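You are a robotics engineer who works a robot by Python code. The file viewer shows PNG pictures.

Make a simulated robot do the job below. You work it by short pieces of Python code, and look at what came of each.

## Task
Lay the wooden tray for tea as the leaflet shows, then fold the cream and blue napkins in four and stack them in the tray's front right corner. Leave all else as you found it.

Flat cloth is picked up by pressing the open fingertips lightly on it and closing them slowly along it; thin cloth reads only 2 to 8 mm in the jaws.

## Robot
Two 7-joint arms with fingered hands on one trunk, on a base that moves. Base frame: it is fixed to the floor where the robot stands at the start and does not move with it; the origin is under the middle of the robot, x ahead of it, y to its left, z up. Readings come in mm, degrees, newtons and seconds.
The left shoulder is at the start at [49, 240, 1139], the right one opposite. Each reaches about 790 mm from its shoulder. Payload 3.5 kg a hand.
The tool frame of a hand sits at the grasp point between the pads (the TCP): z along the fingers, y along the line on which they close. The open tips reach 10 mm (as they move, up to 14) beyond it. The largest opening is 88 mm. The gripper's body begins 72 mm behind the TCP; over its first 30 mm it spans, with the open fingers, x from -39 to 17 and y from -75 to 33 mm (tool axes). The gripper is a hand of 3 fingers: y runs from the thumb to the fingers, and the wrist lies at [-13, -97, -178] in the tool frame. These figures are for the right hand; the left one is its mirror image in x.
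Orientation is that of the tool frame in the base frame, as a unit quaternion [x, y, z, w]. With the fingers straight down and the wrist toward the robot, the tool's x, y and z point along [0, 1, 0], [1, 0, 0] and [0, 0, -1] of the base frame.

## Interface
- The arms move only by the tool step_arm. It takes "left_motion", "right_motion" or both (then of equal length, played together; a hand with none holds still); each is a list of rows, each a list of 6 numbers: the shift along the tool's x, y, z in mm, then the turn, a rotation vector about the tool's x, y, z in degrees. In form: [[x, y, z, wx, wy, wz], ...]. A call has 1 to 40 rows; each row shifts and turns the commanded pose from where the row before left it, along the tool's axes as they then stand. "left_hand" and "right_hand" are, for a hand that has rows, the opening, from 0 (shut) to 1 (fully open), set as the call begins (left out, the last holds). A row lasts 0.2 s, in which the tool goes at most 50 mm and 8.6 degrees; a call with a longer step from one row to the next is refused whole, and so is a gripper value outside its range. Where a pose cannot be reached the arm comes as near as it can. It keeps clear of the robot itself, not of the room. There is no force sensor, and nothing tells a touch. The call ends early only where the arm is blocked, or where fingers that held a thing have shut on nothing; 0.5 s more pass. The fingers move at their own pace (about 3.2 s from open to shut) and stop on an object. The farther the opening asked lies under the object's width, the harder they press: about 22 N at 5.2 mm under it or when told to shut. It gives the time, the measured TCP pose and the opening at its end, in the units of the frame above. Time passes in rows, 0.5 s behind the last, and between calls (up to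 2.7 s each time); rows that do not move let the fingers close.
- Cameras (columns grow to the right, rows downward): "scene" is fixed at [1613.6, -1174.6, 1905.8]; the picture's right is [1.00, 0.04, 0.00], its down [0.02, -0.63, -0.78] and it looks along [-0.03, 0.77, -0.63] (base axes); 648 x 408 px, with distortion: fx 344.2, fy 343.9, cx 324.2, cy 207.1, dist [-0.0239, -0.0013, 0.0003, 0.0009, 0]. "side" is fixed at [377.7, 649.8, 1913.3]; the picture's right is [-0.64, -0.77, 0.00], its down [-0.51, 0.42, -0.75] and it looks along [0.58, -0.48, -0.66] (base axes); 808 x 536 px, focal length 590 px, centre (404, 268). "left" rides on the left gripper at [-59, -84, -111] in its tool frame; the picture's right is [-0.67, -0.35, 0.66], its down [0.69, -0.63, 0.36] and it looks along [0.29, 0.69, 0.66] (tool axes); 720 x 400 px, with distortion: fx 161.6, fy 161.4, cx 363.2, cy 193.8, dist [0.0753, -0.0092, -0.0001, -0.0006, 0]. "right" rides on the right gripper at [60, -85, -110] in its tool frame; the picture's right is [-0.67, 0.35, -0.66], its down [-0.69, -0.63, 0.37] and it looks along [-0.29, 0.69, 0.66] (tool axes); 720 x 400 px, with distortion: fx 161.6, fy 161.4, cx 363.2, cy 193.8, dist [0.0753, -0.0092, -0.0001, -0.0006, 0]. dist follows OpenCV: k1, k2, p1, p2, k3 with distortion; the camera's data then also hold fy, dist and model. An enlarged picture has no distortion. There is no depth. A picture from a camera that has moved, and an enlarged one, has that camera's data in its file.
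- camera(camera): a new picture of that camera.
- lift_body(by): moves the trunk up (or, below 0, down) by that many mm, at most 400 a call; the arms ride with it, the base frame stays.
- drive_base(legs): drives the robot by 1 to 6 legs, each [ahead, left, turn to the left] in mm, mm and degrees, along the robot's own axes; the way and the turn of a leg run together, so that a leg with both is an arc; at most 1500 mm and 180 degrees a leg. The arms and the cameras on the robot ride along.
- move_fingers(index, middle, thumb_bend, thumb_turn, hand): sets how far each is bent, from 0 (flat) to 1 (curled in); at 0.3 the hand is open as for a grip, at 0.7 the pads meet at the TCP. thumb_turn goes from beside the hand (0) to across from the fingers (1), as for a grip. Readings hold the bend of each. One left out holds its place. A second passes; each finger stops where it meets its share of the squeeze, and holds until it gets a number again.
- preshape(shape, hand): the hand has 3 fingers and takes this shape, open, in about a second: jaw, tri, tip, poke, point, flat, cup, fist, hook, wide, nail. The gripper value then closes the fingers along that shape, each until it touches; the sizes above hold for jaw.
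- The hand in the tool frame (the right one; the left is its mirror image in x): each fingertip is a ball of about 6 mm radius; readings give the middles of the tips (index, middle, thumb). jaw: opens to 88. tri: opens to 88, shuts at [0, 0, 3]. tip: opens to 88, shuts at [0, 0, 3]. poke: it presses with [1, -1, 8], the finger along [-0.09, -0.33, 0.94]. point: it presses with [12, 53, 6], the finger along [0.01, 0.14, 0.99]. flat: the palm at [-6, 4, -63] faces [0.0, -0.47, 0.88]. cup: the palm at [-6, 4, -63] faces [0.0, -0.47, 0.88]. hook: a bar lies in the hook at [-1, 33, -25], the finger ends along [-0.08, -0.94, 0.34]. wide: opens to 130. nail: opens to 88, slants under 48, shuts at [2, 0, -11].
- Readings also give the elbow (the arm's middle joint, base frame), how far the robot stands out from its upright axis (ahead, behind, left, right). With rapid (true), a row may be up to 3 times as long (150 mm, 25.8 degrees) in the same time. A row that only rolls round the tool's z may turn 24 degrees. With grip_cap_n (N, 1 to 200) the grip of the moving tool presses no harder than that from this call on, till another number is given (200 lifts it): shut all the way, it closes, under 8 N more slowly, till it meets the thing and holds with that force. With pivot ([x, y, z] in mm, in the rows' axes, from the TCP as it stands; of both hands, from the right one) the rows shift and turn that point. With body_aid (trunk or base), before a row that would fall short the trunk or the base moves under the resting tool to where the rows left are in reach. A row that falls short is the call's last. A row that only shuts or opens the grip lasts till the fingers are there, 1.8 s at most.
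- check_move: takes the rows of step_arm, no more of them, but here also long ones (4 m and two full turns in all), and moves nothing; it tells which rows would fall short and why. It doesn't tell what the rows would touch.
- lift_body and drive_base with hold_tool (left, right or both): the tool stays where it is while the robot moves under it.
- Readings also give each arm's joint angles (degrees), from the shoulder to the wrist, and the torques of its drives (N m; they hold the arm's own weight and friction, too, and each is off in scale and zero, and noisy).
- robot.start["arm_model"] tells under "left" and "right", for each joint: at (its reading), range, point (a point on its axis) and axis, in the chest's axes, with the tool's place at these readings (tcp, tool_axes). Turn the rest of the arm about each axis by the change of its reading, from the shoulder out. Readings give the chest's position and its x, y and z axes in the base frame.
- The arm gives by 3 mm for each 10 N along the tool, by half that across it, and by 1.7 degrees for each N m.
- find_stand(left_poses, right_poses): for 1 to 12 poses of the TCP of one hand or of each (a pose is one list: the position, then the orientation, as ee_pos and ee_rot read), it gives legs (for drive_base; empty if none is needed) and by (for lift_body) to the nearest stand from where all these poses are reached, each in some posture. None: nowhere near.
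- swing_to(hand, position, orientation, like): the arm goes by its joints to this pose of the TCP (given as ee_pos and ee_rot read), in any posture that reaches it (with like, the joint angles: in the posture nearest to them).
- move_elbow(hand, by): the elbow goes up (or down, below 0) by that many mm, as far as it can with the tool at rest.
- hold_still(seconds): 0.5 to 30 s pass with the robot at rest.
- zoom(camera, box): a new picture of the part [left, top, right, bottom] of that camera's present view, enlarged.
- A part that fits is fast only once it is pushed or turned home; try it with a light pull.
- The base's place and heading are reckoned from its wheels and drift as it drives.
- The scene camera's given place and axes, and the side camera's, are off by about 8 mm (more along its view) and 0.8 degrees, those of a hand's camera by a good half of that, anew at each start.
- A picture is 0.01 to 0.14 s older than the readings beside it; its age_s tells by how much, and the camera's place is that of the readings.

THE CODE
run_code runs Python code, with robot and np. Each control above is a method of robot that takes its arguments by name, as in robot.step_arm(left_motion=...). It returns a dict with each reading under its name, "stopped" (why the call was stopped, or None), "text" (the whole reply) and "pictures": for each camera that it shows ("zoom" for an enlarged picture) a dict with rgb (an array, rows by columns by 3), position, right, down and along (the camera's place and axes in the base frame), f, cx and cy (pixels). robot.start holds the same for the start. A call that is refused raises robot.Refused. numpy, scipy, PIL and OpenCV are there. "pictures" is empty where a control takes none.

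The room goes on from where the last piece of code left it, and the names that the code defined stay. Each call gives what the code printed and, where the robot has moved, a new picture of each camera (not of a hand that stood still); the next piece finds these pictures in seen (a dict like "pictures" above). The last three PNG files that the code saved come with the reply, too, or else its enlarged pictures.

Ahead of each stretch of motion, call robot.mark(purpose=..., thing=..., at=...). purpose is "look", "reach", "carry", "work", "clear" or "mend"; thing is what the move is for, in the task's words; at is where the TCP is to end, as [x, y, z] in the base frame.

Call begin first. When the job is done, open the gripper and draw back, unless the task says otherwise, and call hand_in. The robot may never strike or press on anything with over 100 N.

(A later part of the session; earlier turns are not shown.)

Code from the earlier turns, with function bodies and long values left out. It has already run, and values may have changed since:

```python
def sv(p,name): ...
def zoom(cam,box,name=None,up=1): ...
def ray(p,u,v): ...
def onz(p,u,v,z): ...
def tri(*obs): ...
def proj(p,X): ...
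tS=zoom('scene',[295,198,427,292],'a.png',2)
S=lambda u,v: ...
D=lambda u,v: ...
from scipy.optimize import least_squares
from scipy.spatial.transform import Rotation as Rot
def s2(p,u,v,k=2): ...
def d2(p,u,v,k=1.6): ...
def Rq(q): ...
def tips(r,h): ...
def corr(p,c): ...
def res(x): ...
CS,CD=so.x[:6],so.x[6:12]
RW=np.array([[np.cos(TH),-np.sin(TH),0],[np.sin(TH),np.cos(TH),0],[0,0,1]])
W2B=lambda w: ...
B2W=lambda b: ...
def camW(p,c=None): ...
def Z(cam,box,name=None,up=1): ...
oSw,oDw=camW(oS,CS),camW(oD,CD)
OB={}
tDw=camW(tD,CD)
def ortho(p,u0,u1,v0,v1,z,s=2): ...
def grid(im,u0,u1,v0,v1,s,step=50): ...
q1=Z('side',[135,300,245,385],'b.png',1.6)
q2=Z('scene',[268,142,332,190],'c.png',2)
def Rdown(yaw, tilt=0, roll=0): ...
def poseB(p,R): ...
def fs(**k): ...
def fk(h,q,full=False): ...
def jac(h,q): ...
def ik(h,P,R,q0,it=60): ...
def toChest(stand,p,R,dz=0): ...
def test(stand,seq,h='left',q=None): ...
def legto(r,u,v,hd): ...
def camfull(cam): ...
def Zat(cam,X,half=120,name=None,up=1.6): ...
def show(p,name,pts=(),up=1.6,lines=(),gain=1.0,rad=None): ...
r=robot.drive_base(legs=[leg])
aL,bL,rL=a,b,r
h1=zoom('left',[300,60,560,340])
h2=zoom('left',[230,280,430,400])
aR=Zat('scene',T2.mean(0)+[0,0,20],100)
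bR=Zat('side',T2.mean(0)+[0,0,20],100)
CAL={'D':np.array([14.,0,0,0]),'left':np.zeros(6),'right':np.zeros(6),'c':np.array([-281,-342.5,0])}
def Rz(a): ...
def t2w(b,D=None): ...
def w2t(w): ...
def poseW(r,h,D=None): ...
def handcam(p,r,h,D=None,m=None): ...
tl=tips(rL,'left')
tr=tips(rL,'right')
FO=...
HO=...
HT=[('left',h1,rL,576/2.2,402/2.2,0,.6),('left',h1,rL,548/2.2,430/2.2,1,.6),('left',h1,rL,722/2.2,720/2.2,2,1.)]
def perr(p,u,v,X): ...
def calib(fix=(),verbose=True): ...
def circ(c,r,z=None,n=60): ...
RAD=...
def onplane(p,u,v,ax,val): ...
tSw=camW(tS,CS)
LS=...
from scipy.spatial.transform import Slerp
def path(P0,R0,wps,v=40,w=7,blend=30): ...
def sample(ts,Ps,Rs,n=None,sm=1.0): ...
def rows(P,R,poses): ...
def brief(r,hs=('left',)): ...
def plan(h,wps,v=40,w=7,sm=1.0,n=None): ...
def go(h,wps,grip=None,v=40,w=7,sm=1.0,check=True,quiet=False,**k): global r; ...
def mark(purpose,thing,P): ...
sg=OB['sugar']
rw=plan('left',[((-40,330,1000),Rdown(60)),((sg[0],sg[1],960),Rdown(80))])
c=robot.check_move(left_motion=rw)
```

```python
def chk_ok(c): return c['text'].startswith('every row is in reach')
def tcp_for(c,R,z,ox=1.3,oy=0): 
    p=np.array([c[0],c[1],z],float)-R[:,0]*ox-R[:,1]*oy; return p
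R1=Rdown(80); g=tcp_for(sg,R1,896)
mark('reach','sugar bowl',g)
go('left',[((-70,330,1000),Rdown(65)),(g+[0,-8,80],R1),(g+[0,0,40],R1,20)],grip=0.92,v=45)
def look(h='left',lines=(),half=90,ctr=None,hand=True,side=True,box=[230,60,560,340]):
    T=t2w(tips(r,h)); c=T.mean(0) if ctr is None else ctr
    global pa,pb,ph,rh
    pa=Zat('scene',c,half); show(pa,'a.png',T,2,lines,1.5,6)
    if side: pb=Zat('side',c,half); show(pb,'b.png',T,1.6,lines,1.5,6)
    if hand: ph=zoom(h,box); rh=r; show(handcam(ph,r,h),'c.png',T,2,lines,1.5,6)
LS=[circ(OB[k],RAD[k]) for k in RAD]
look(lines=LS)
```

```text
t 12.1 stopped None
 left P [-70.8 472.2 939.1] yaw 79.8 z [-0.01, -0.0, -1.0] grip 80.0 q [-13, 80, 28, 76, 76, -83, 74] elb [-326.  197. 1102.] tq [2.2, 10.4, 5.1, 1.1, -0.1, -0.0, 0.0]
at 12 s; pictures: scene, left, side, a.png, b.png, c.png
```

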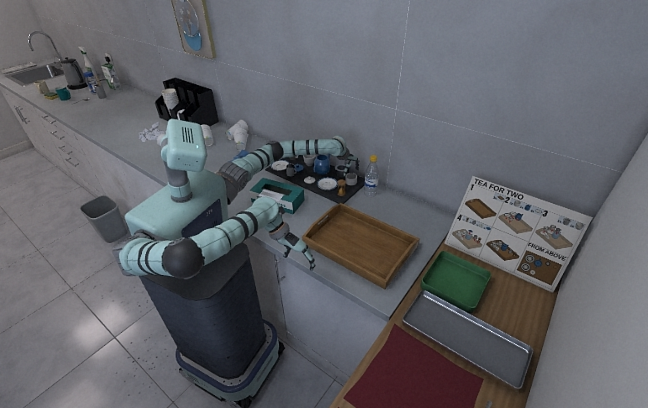

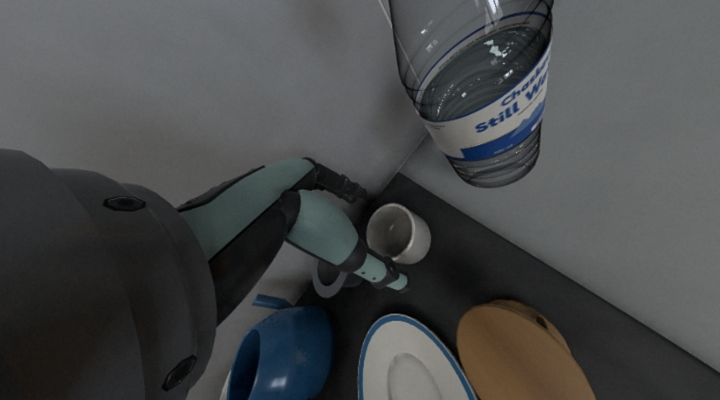

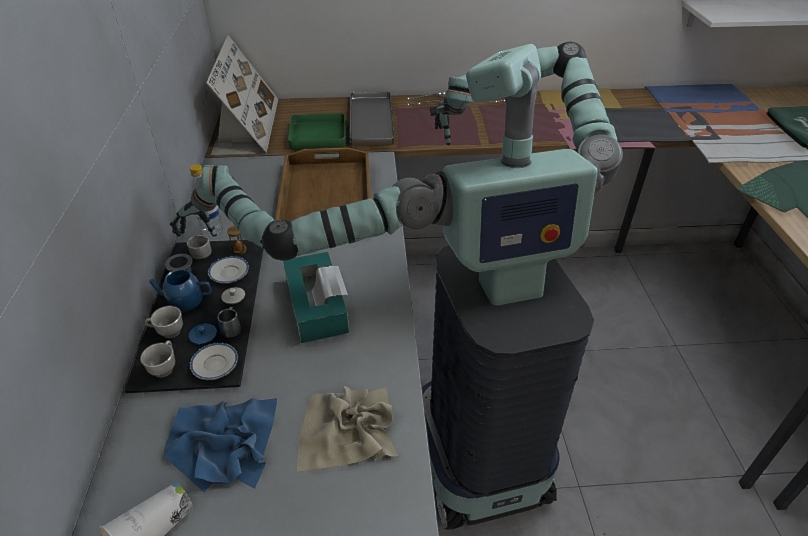

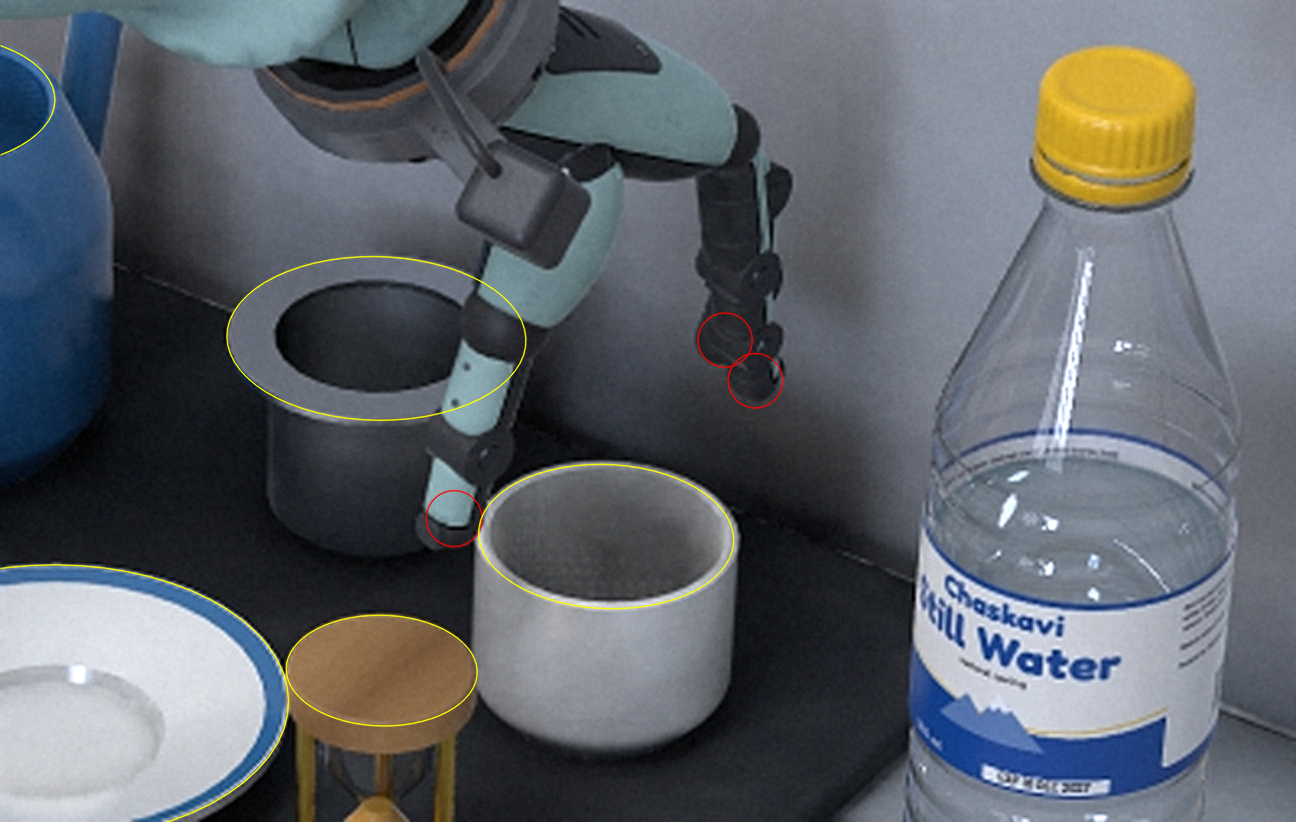

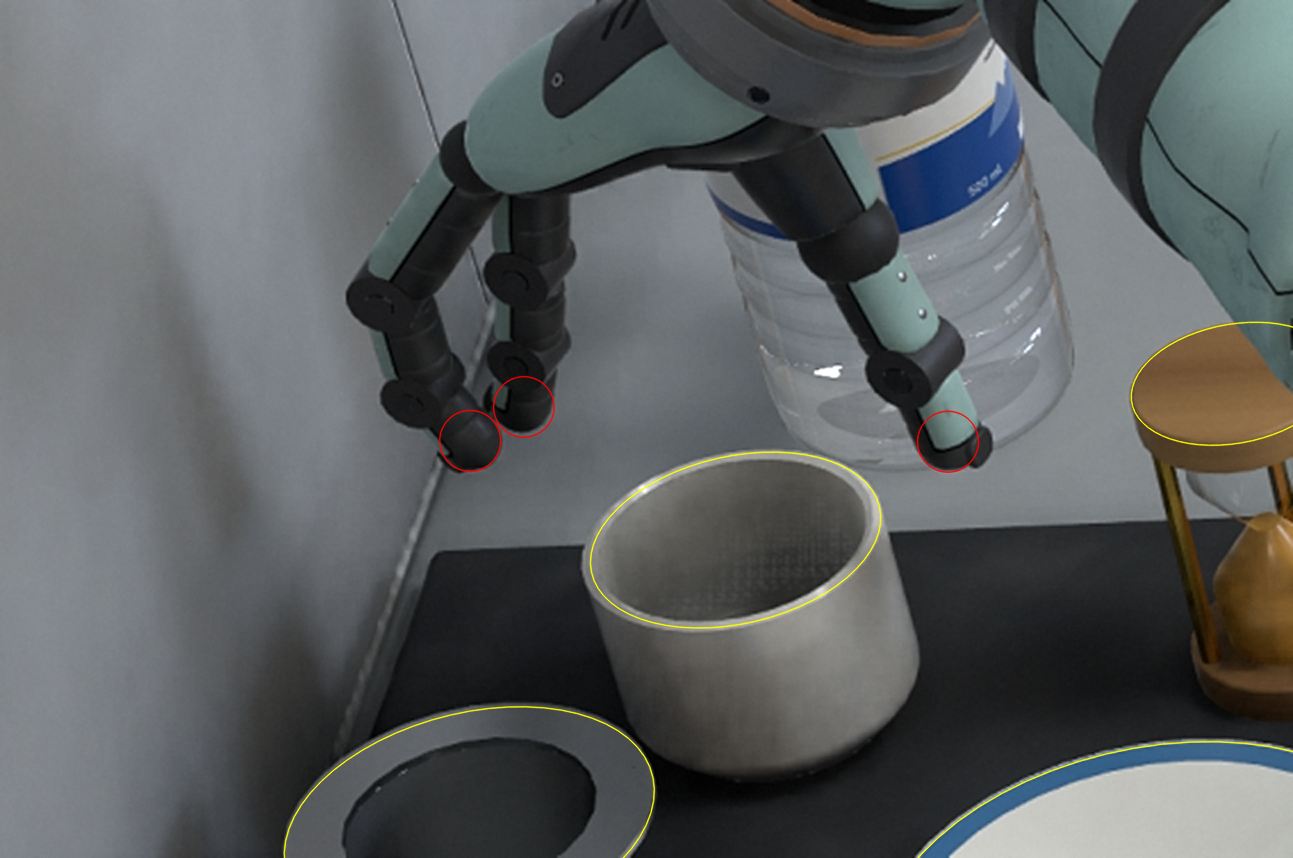

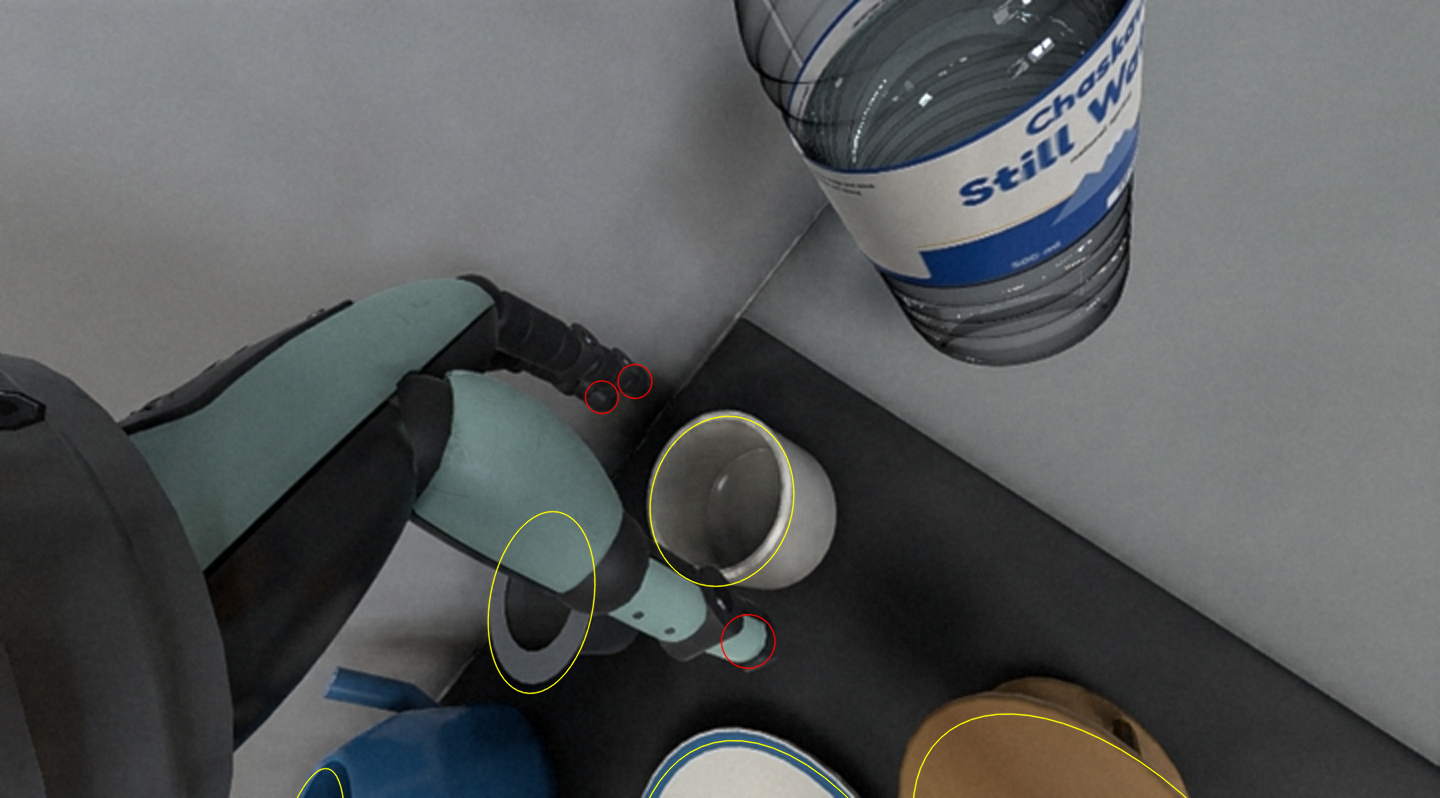

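```python
c=robot.camera(camera='left'); print(c['text'][:600]); 
c=robot.check_move(left_motion=[[0,0,0,0,0,0]]); print(c['text']); print(tips(r,'left'))
```

```text
taken
every row is in reach
left fingertips at the last pose, as now bent (base frame): [[1716.0, 313.0, 933.0], [1710.0, 326.0, 934.0], [1650.0, 253.0, 934.0]]
[[1716.5  312.6  931.8]
 [1710.2  326.   933.6]
 [1649.6  253.4  934.4]]
at 12 s; pictures: scene, side
```

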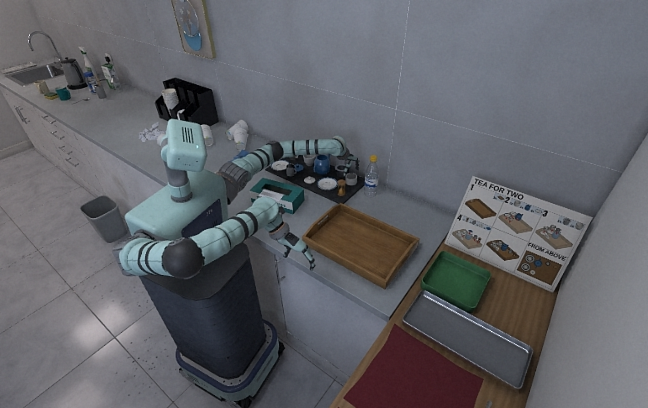

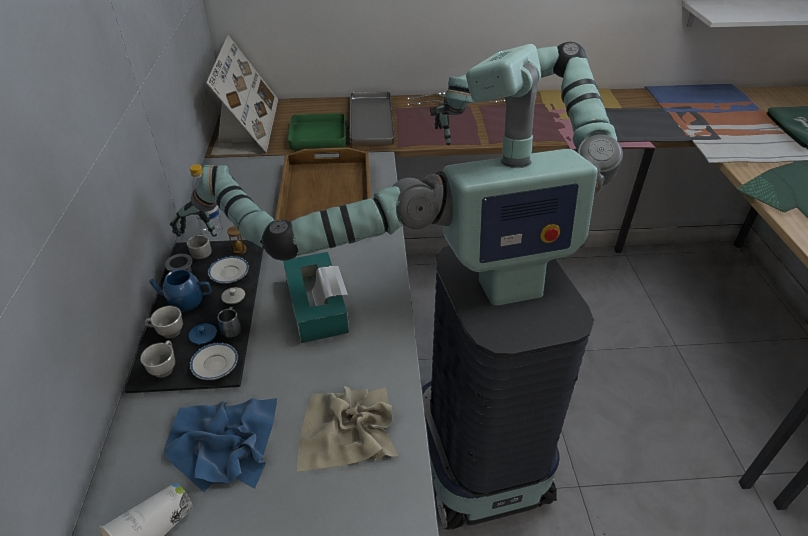

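```python
def fixrows(h,poses):
    P,R=poseW(r,h); rw=rows(P,R,poses)
    c=robot.check_move(**{h+'_motion':rw[:40]})
    if not chk_ok(c): print('CHECK',c['text']); raise RuntimeError('check')
    k=min(len(rw),40)-1
    got=t2w(np.array(c[h+' fingertips at the last pose, as now bent (base frame)'])).mean(0)
    want=poses[k][0]+poses[k][1]@np.array(r[h+'_fingertips']).mean(0); d=want-got
    if np.linalg.norm(d)>0.6:
        s=np.cumsum([np.linalg.norm(x[:3])+1e-3 for x in rw]); s=np.minimum(s/s[k],1)
        rw=rows(P,R,[(p+d*t,q) for (p,q),t in zip(poses,s)])
    if np.linalg.norm(d)>4: print('cmd offset',d)
    return rw
def go(h,wps,grip=None,v=40,w=7,sm=1.0,quiet=False,**k):
    global r
    P,R=poseW(r,h); rw=fixrows(h,sample(*path(P,R,wps,v,w),sm=sm))
    for i in range(0,len(rw),40):
        a={h+'_motion':rw[i:i+40]}
        if grip is not None: a[h+'_hand']=float(grip)
        r=robot.step_arm(**a,**k)
        if r['stopped']: break
    if not quiet or r['stopped']: brief(r,(h,))
    if r['stopped']: raise RuntimeError(r['stopped'])
    return r
def grip(h,val,cap=None,n=1):
    global r
    a={h+'_motion':[[0,0,0,0,0,0]]*n,h+'_hand':float(val)}
    if cap: a['grip_cap_n']=cap
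    r=robot.step_arm(**a); brief(r,(h,)); print(' tips',r[h+'_fingertips'],r[h+'_bend'])
go('left',[(g,R1,15)])
grip('left',0,cap=10)
look(lines=LS)
```

```text
t 13.3 stopped None
 left P [-69.7 475.5 896. ] yaw 79.8 z [0.0, 0.0, -1.0] grip 80.0 q [-10, 76, 22, 73, 70, -77, 73] elb [-321.  194. 1080.] tq [2.0, 10.7, 5.2, 1.4, -0.2, 0.0, 0.0]
t 15.2 stopped None
 left P [-69.8 474.9 896. ] yaw 79.8 z [0.0, 0.0, -1.0] grip 57.7 q [-10, 76, 23, 74, 70, -77, 73] elb [-322.  193. 1080.] tq [2.3, 11.0, 5.0, 1.2, -0.1, -0.0, 0.0]
 tips [[-4.3, 37.9, 5.2], [9.8, 35.5, 2.8], [-0.6, -28.8, 2.2]] [0.39, 0.44, 0.48, 0.99]
at 15 s; pictures: scene, left, side, a.png, b.png, c.png
```

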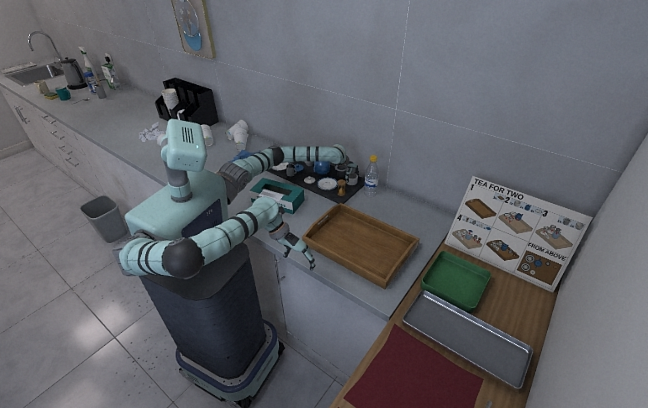

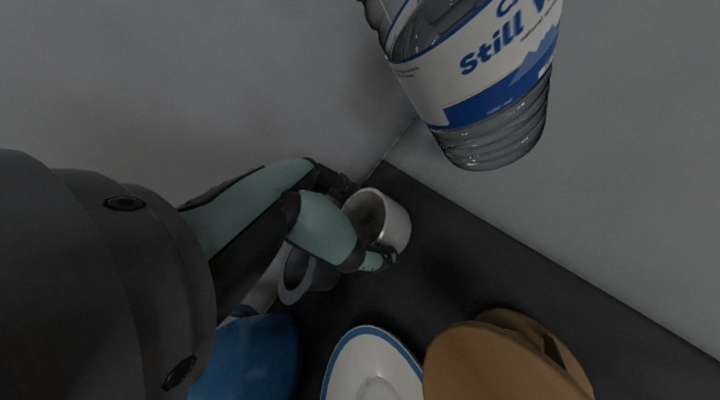

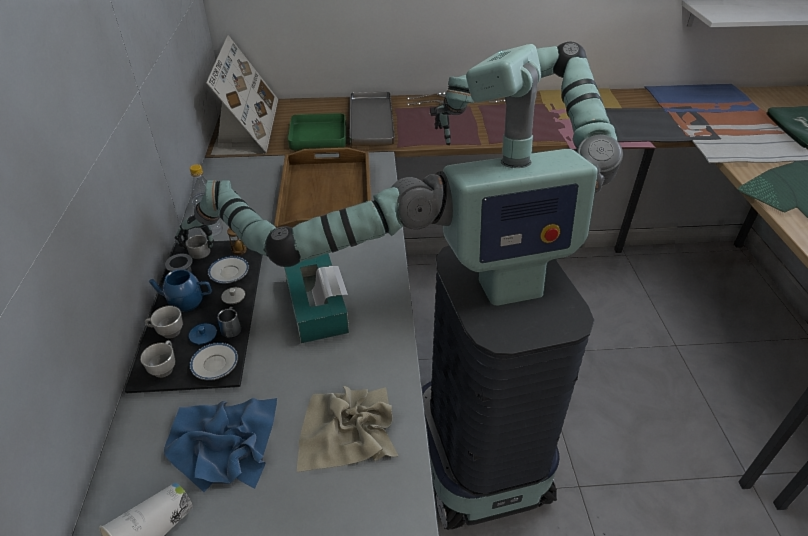

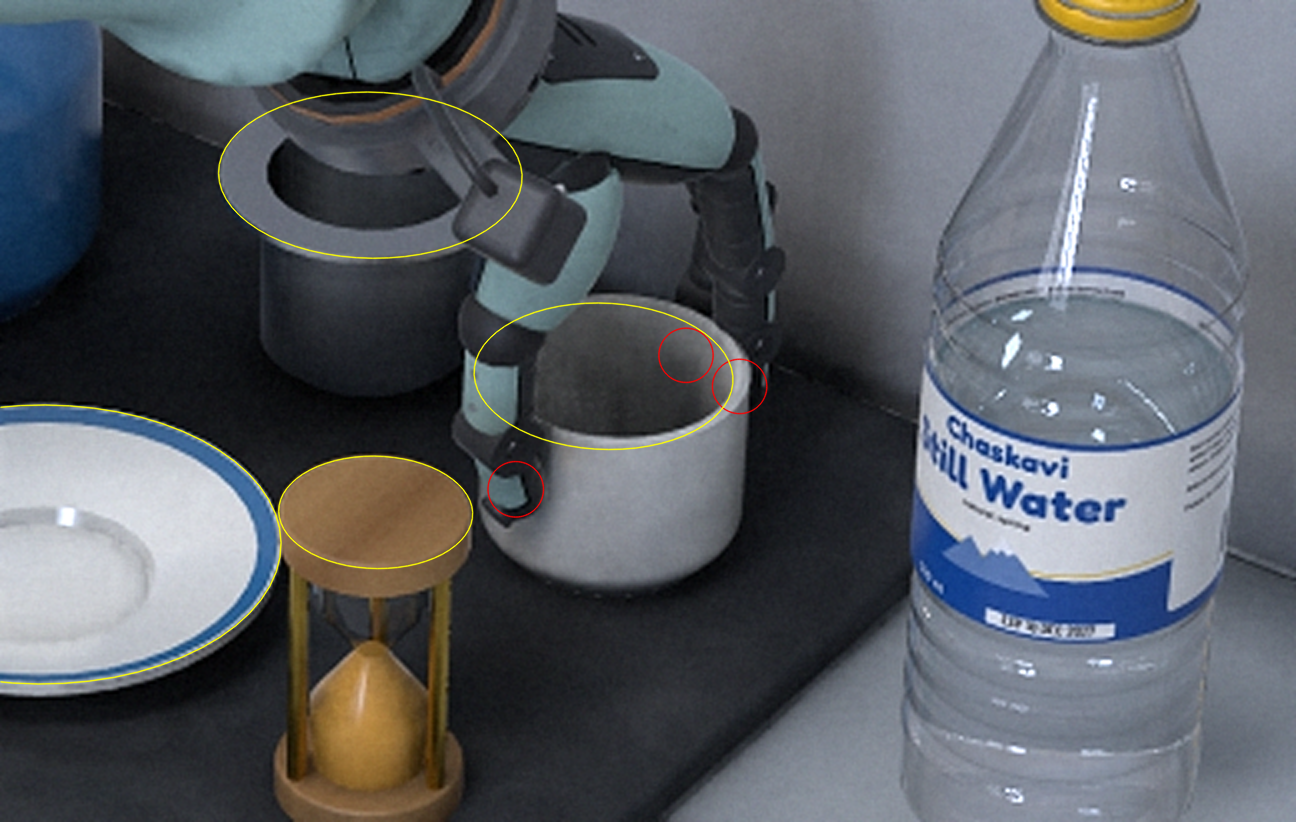

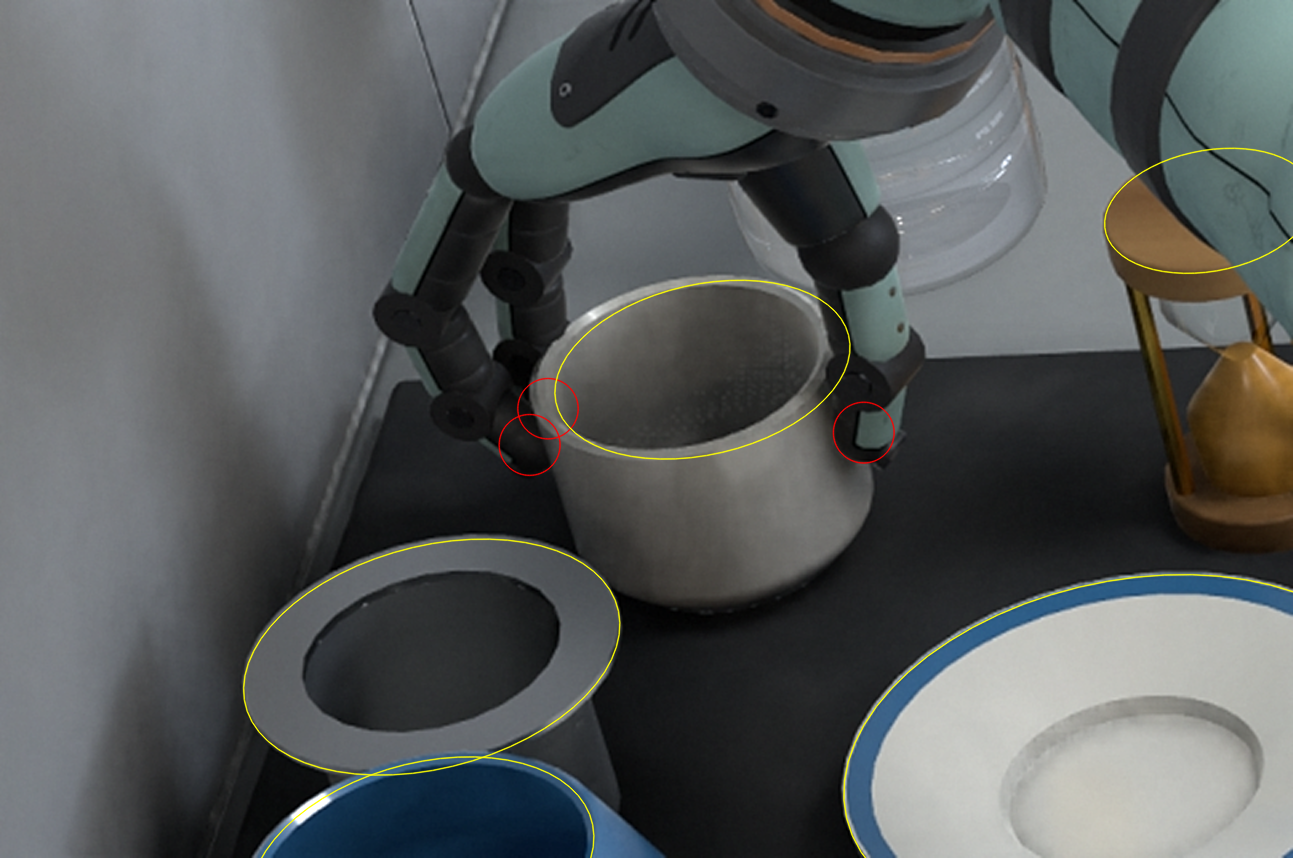

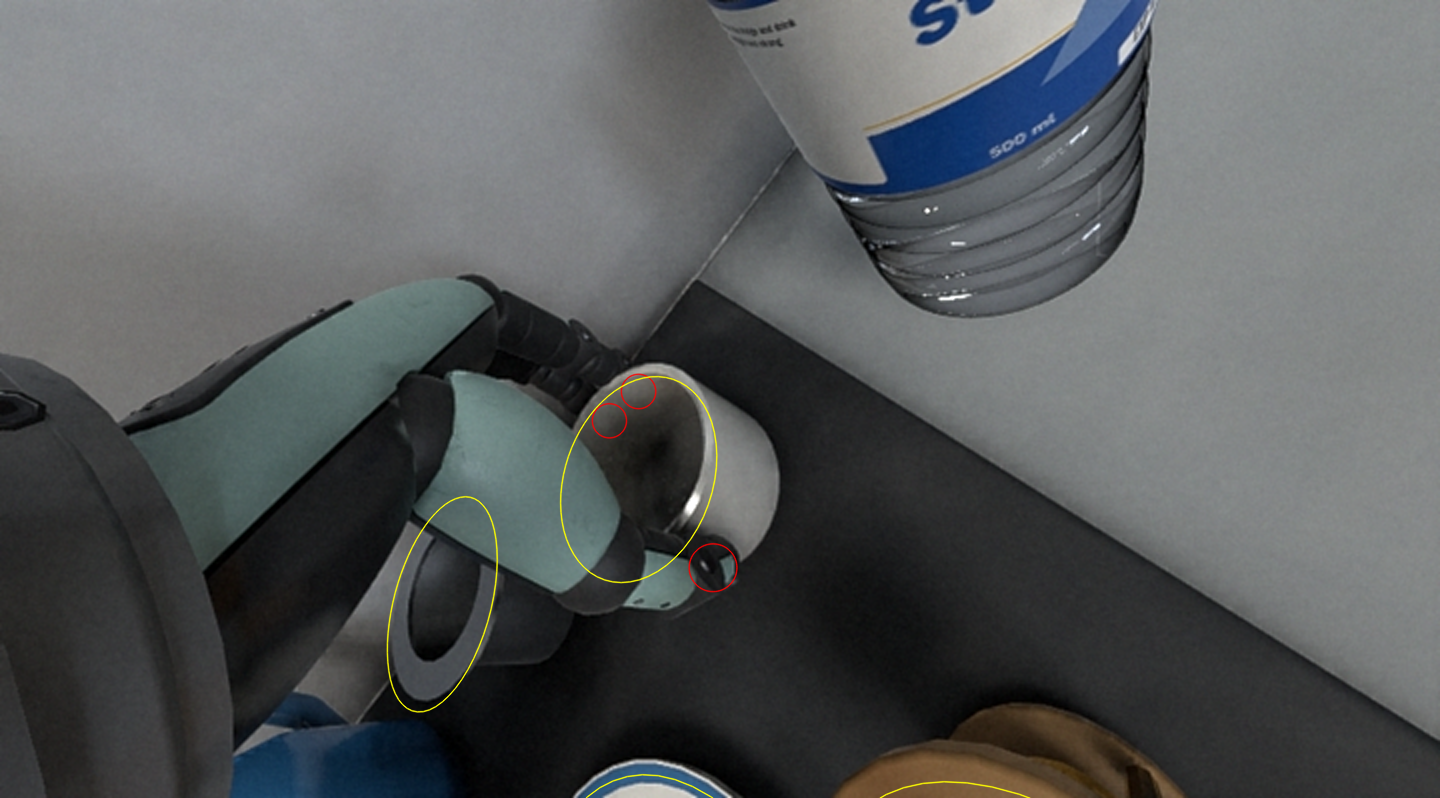

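```python
TG={'sauB':(72.3,199.3),'sauF':(72.0,78.7),'pot':(172,184.3),'sugar':(164.5,54),'jug':(264.3,227.7),'timer':(349,227.7)}
R2=Rdown(30); t=tcp_for(TG['sugar'],R2,895.5,1.3,4)
P,R=poseW(r,'left')
mark('carry','sugar bowl',t)
go('left',[(P+[0,0,30],R,18),(P+[-5,-25,100],R,35),((20,260,1000),Rdown(55)),(t+[-8,12,65],R2),(t+[0,0,18],R2,25),(t,R2,8)],v=42)
LS=[circ((*TG['sugar'],909),29.5)]
look(lines=LS)
```

```text
t 19.7 stopped None
 left P [161.8  50.9 896.3] yaw 30.3 z [-0.0, -0.0, -1.0] grip 55.5 q [-56, 146, 40, 114, 65, -50, 124] elb [-106.  117. 1280.] tq [8.0, 0.1, 3.8, -0.9, -0.2, -0.3, 0.0]
at 20 s; pictures: scene, left, side, a.png, b.png, c.png
```

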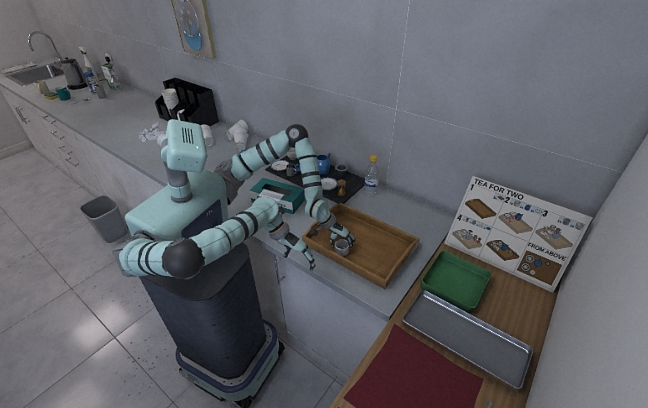

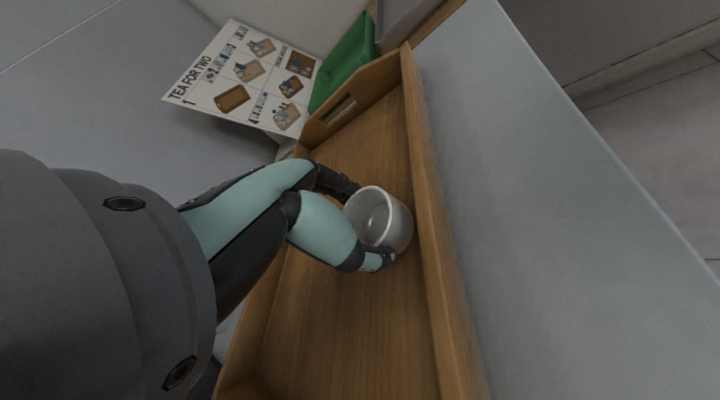

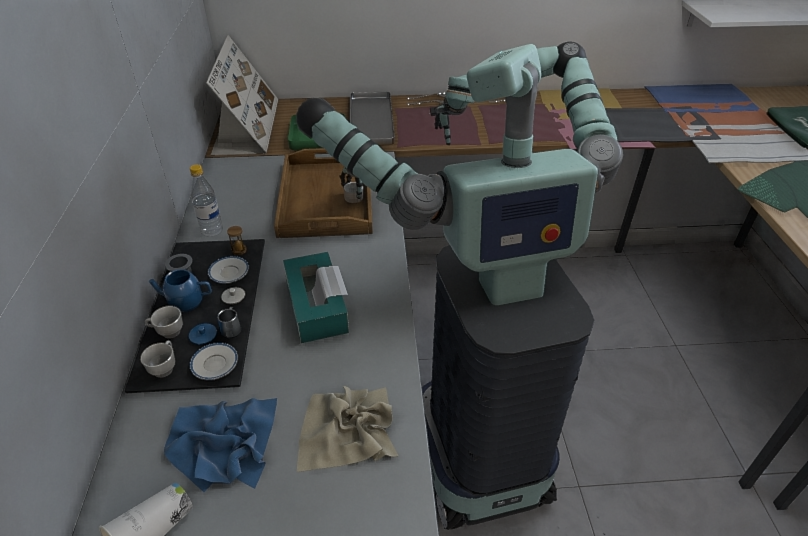

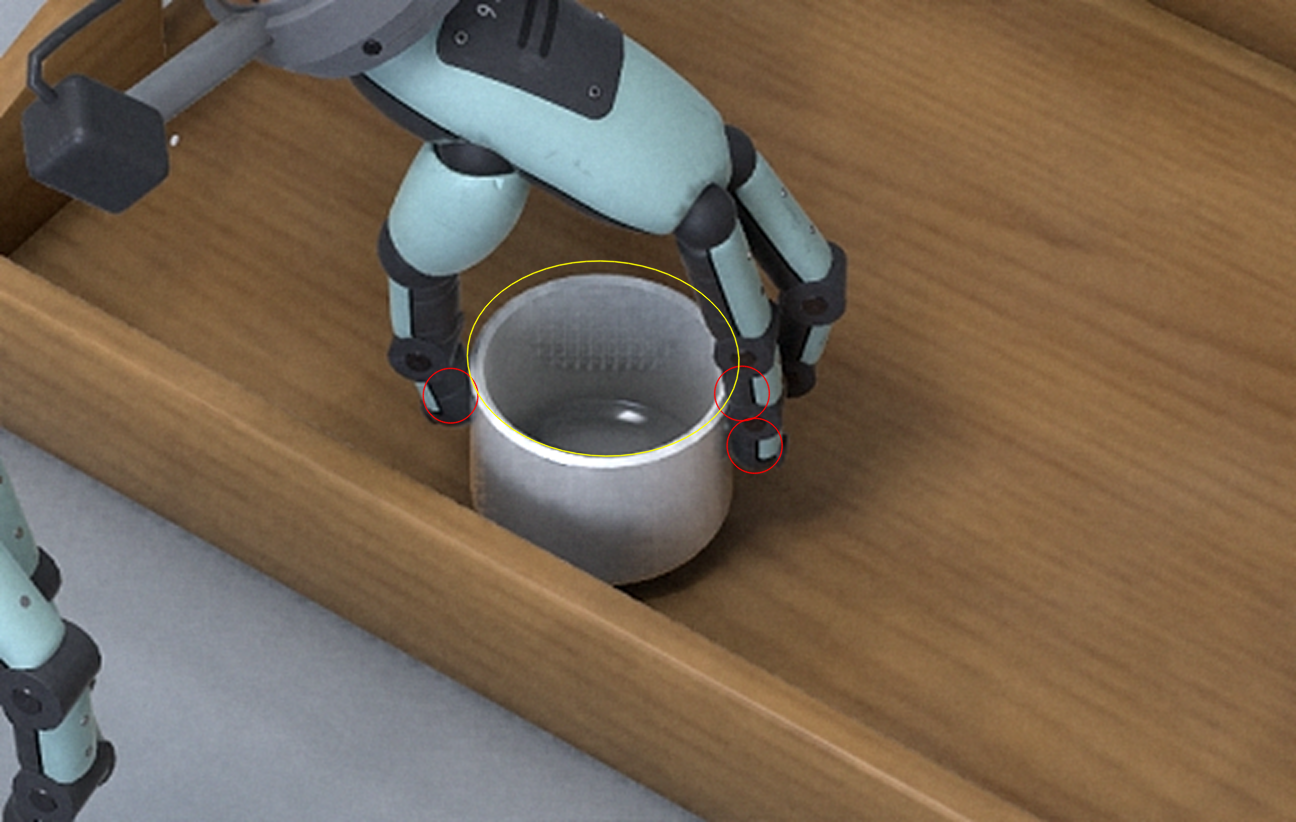

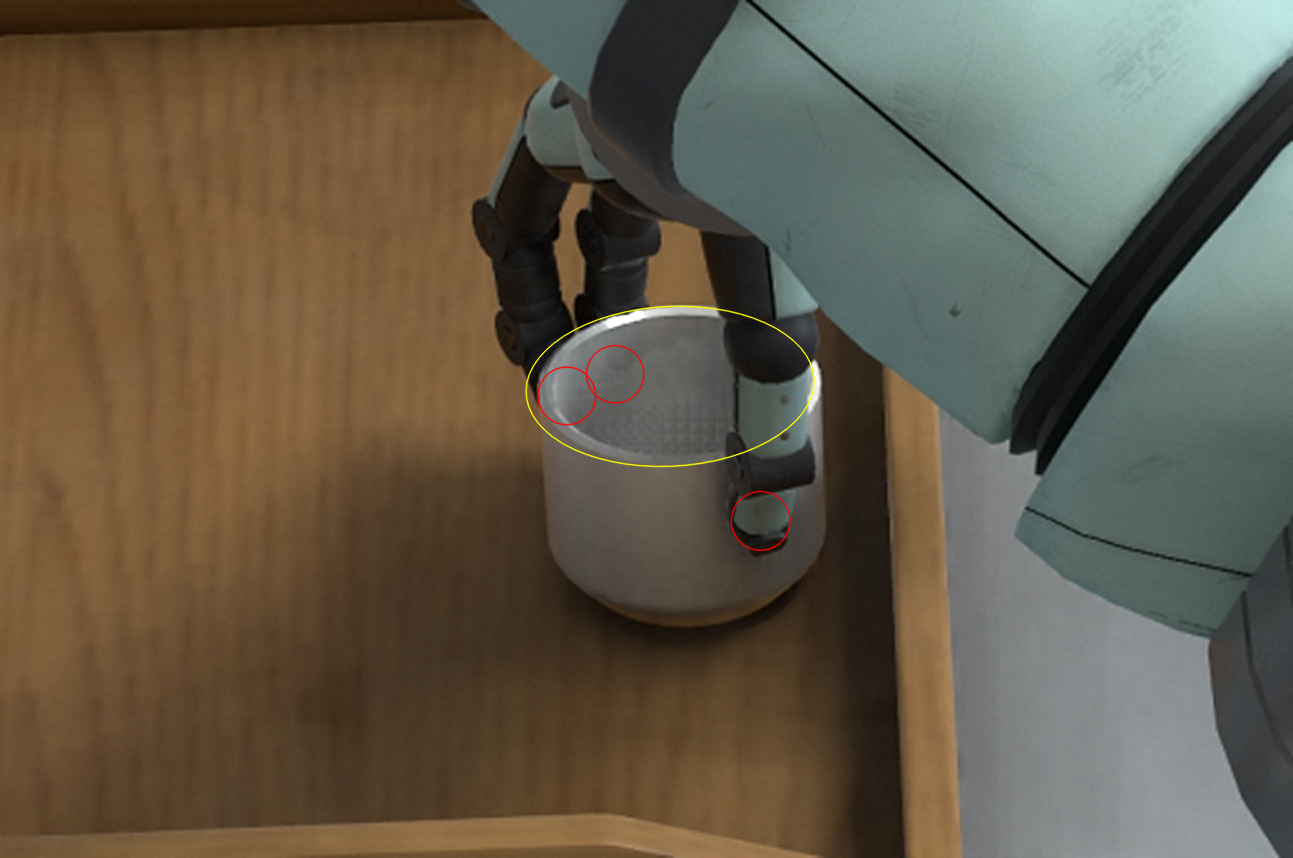

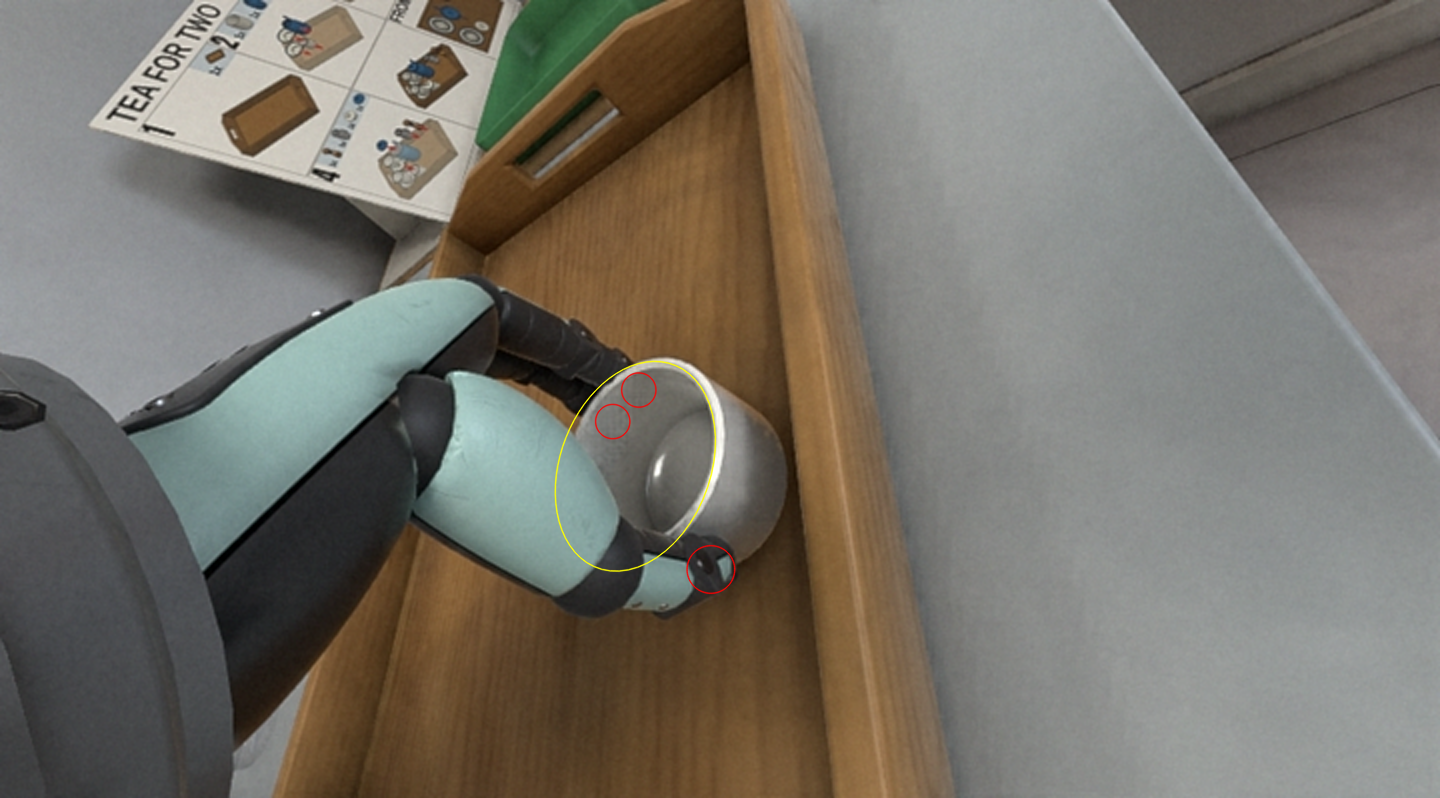

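```python
P,R=poseW(r,'left')
mark('clear','sugar bowl',P+[0,0,70])
grip('left',0.85)
pt=OB['pot']; R1=Rdown(48); g=tcp_for(pt,R1,911,1.3,1.5)
mark('reach','teapot',g)
go('left',[(P+[0,0,35],R,20),(P+[-25,25,95],R,35),((-150,370,1010),R1),(g+[0,0,85],R1,35),(g+[0,0,60],R1,20)],grip=None,v=46)
r=robot.preshape(shape='wide',hand='left'); brief(r); print(r['left_fingertips'],r['left_bend'])
LS=[circ(OB[k],RAD[k]) for k in RAD if k!='sugar']+[circ(pt,42,910)]
look(lines=LS,half=100,ctr=g+[0,0,30])
```

```text
t 21.0 stopped None
 left P [161.4  51.3 895.9] yaw 30.3 z [0.0, -0.0, -1.0] grip 78.1 q [-56, 146, 40, 114, 64, -50, 124] elb [-106.  117. 1280.] tq [8.2, 0.0, 3.3, -1.0, -0.2, -0.2, 0.0]
 tips [[-4.6, 49.7, 2.2], [8.9, 42.6, 4.7], [-0.3, -43.4, 2.2]] [0.3, 0.36, 0.36, 0.98]
t 25.5 stopped None
 left P [-262.   475.3  970.5] yaw 47.8 z [0.0, -0.0, -1.0] grip 75.0 q [-31, 62, 72, 70, 99, -91, 8] elb [-420.  150. 1061.] tq [-3.0, 9.2, 4.1, 2.4, 0.1, 0.2, 0.1]
t 26.4 stopped None
 left P [-262.   475.3  970.6] yaw 47.9 z [0.0, -0.0, -1.0] grip 128.3 q [-31, 62, 72, 71, 99, -91, 8] elb [-420.  150. 1061.] tq [-2.6, 9.5, 4.0, 2.3, 0.1, 0.2, 0.0]
[[-5.3, 69.9, -11.8], [9.2, 70.0, -9.2], [1.2, -70.4, -10.9]] [0.14, 0.16, 0.0, 1.0]
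at 26 s; pictures: scene, left, side, a.png, b.png, c.png
```

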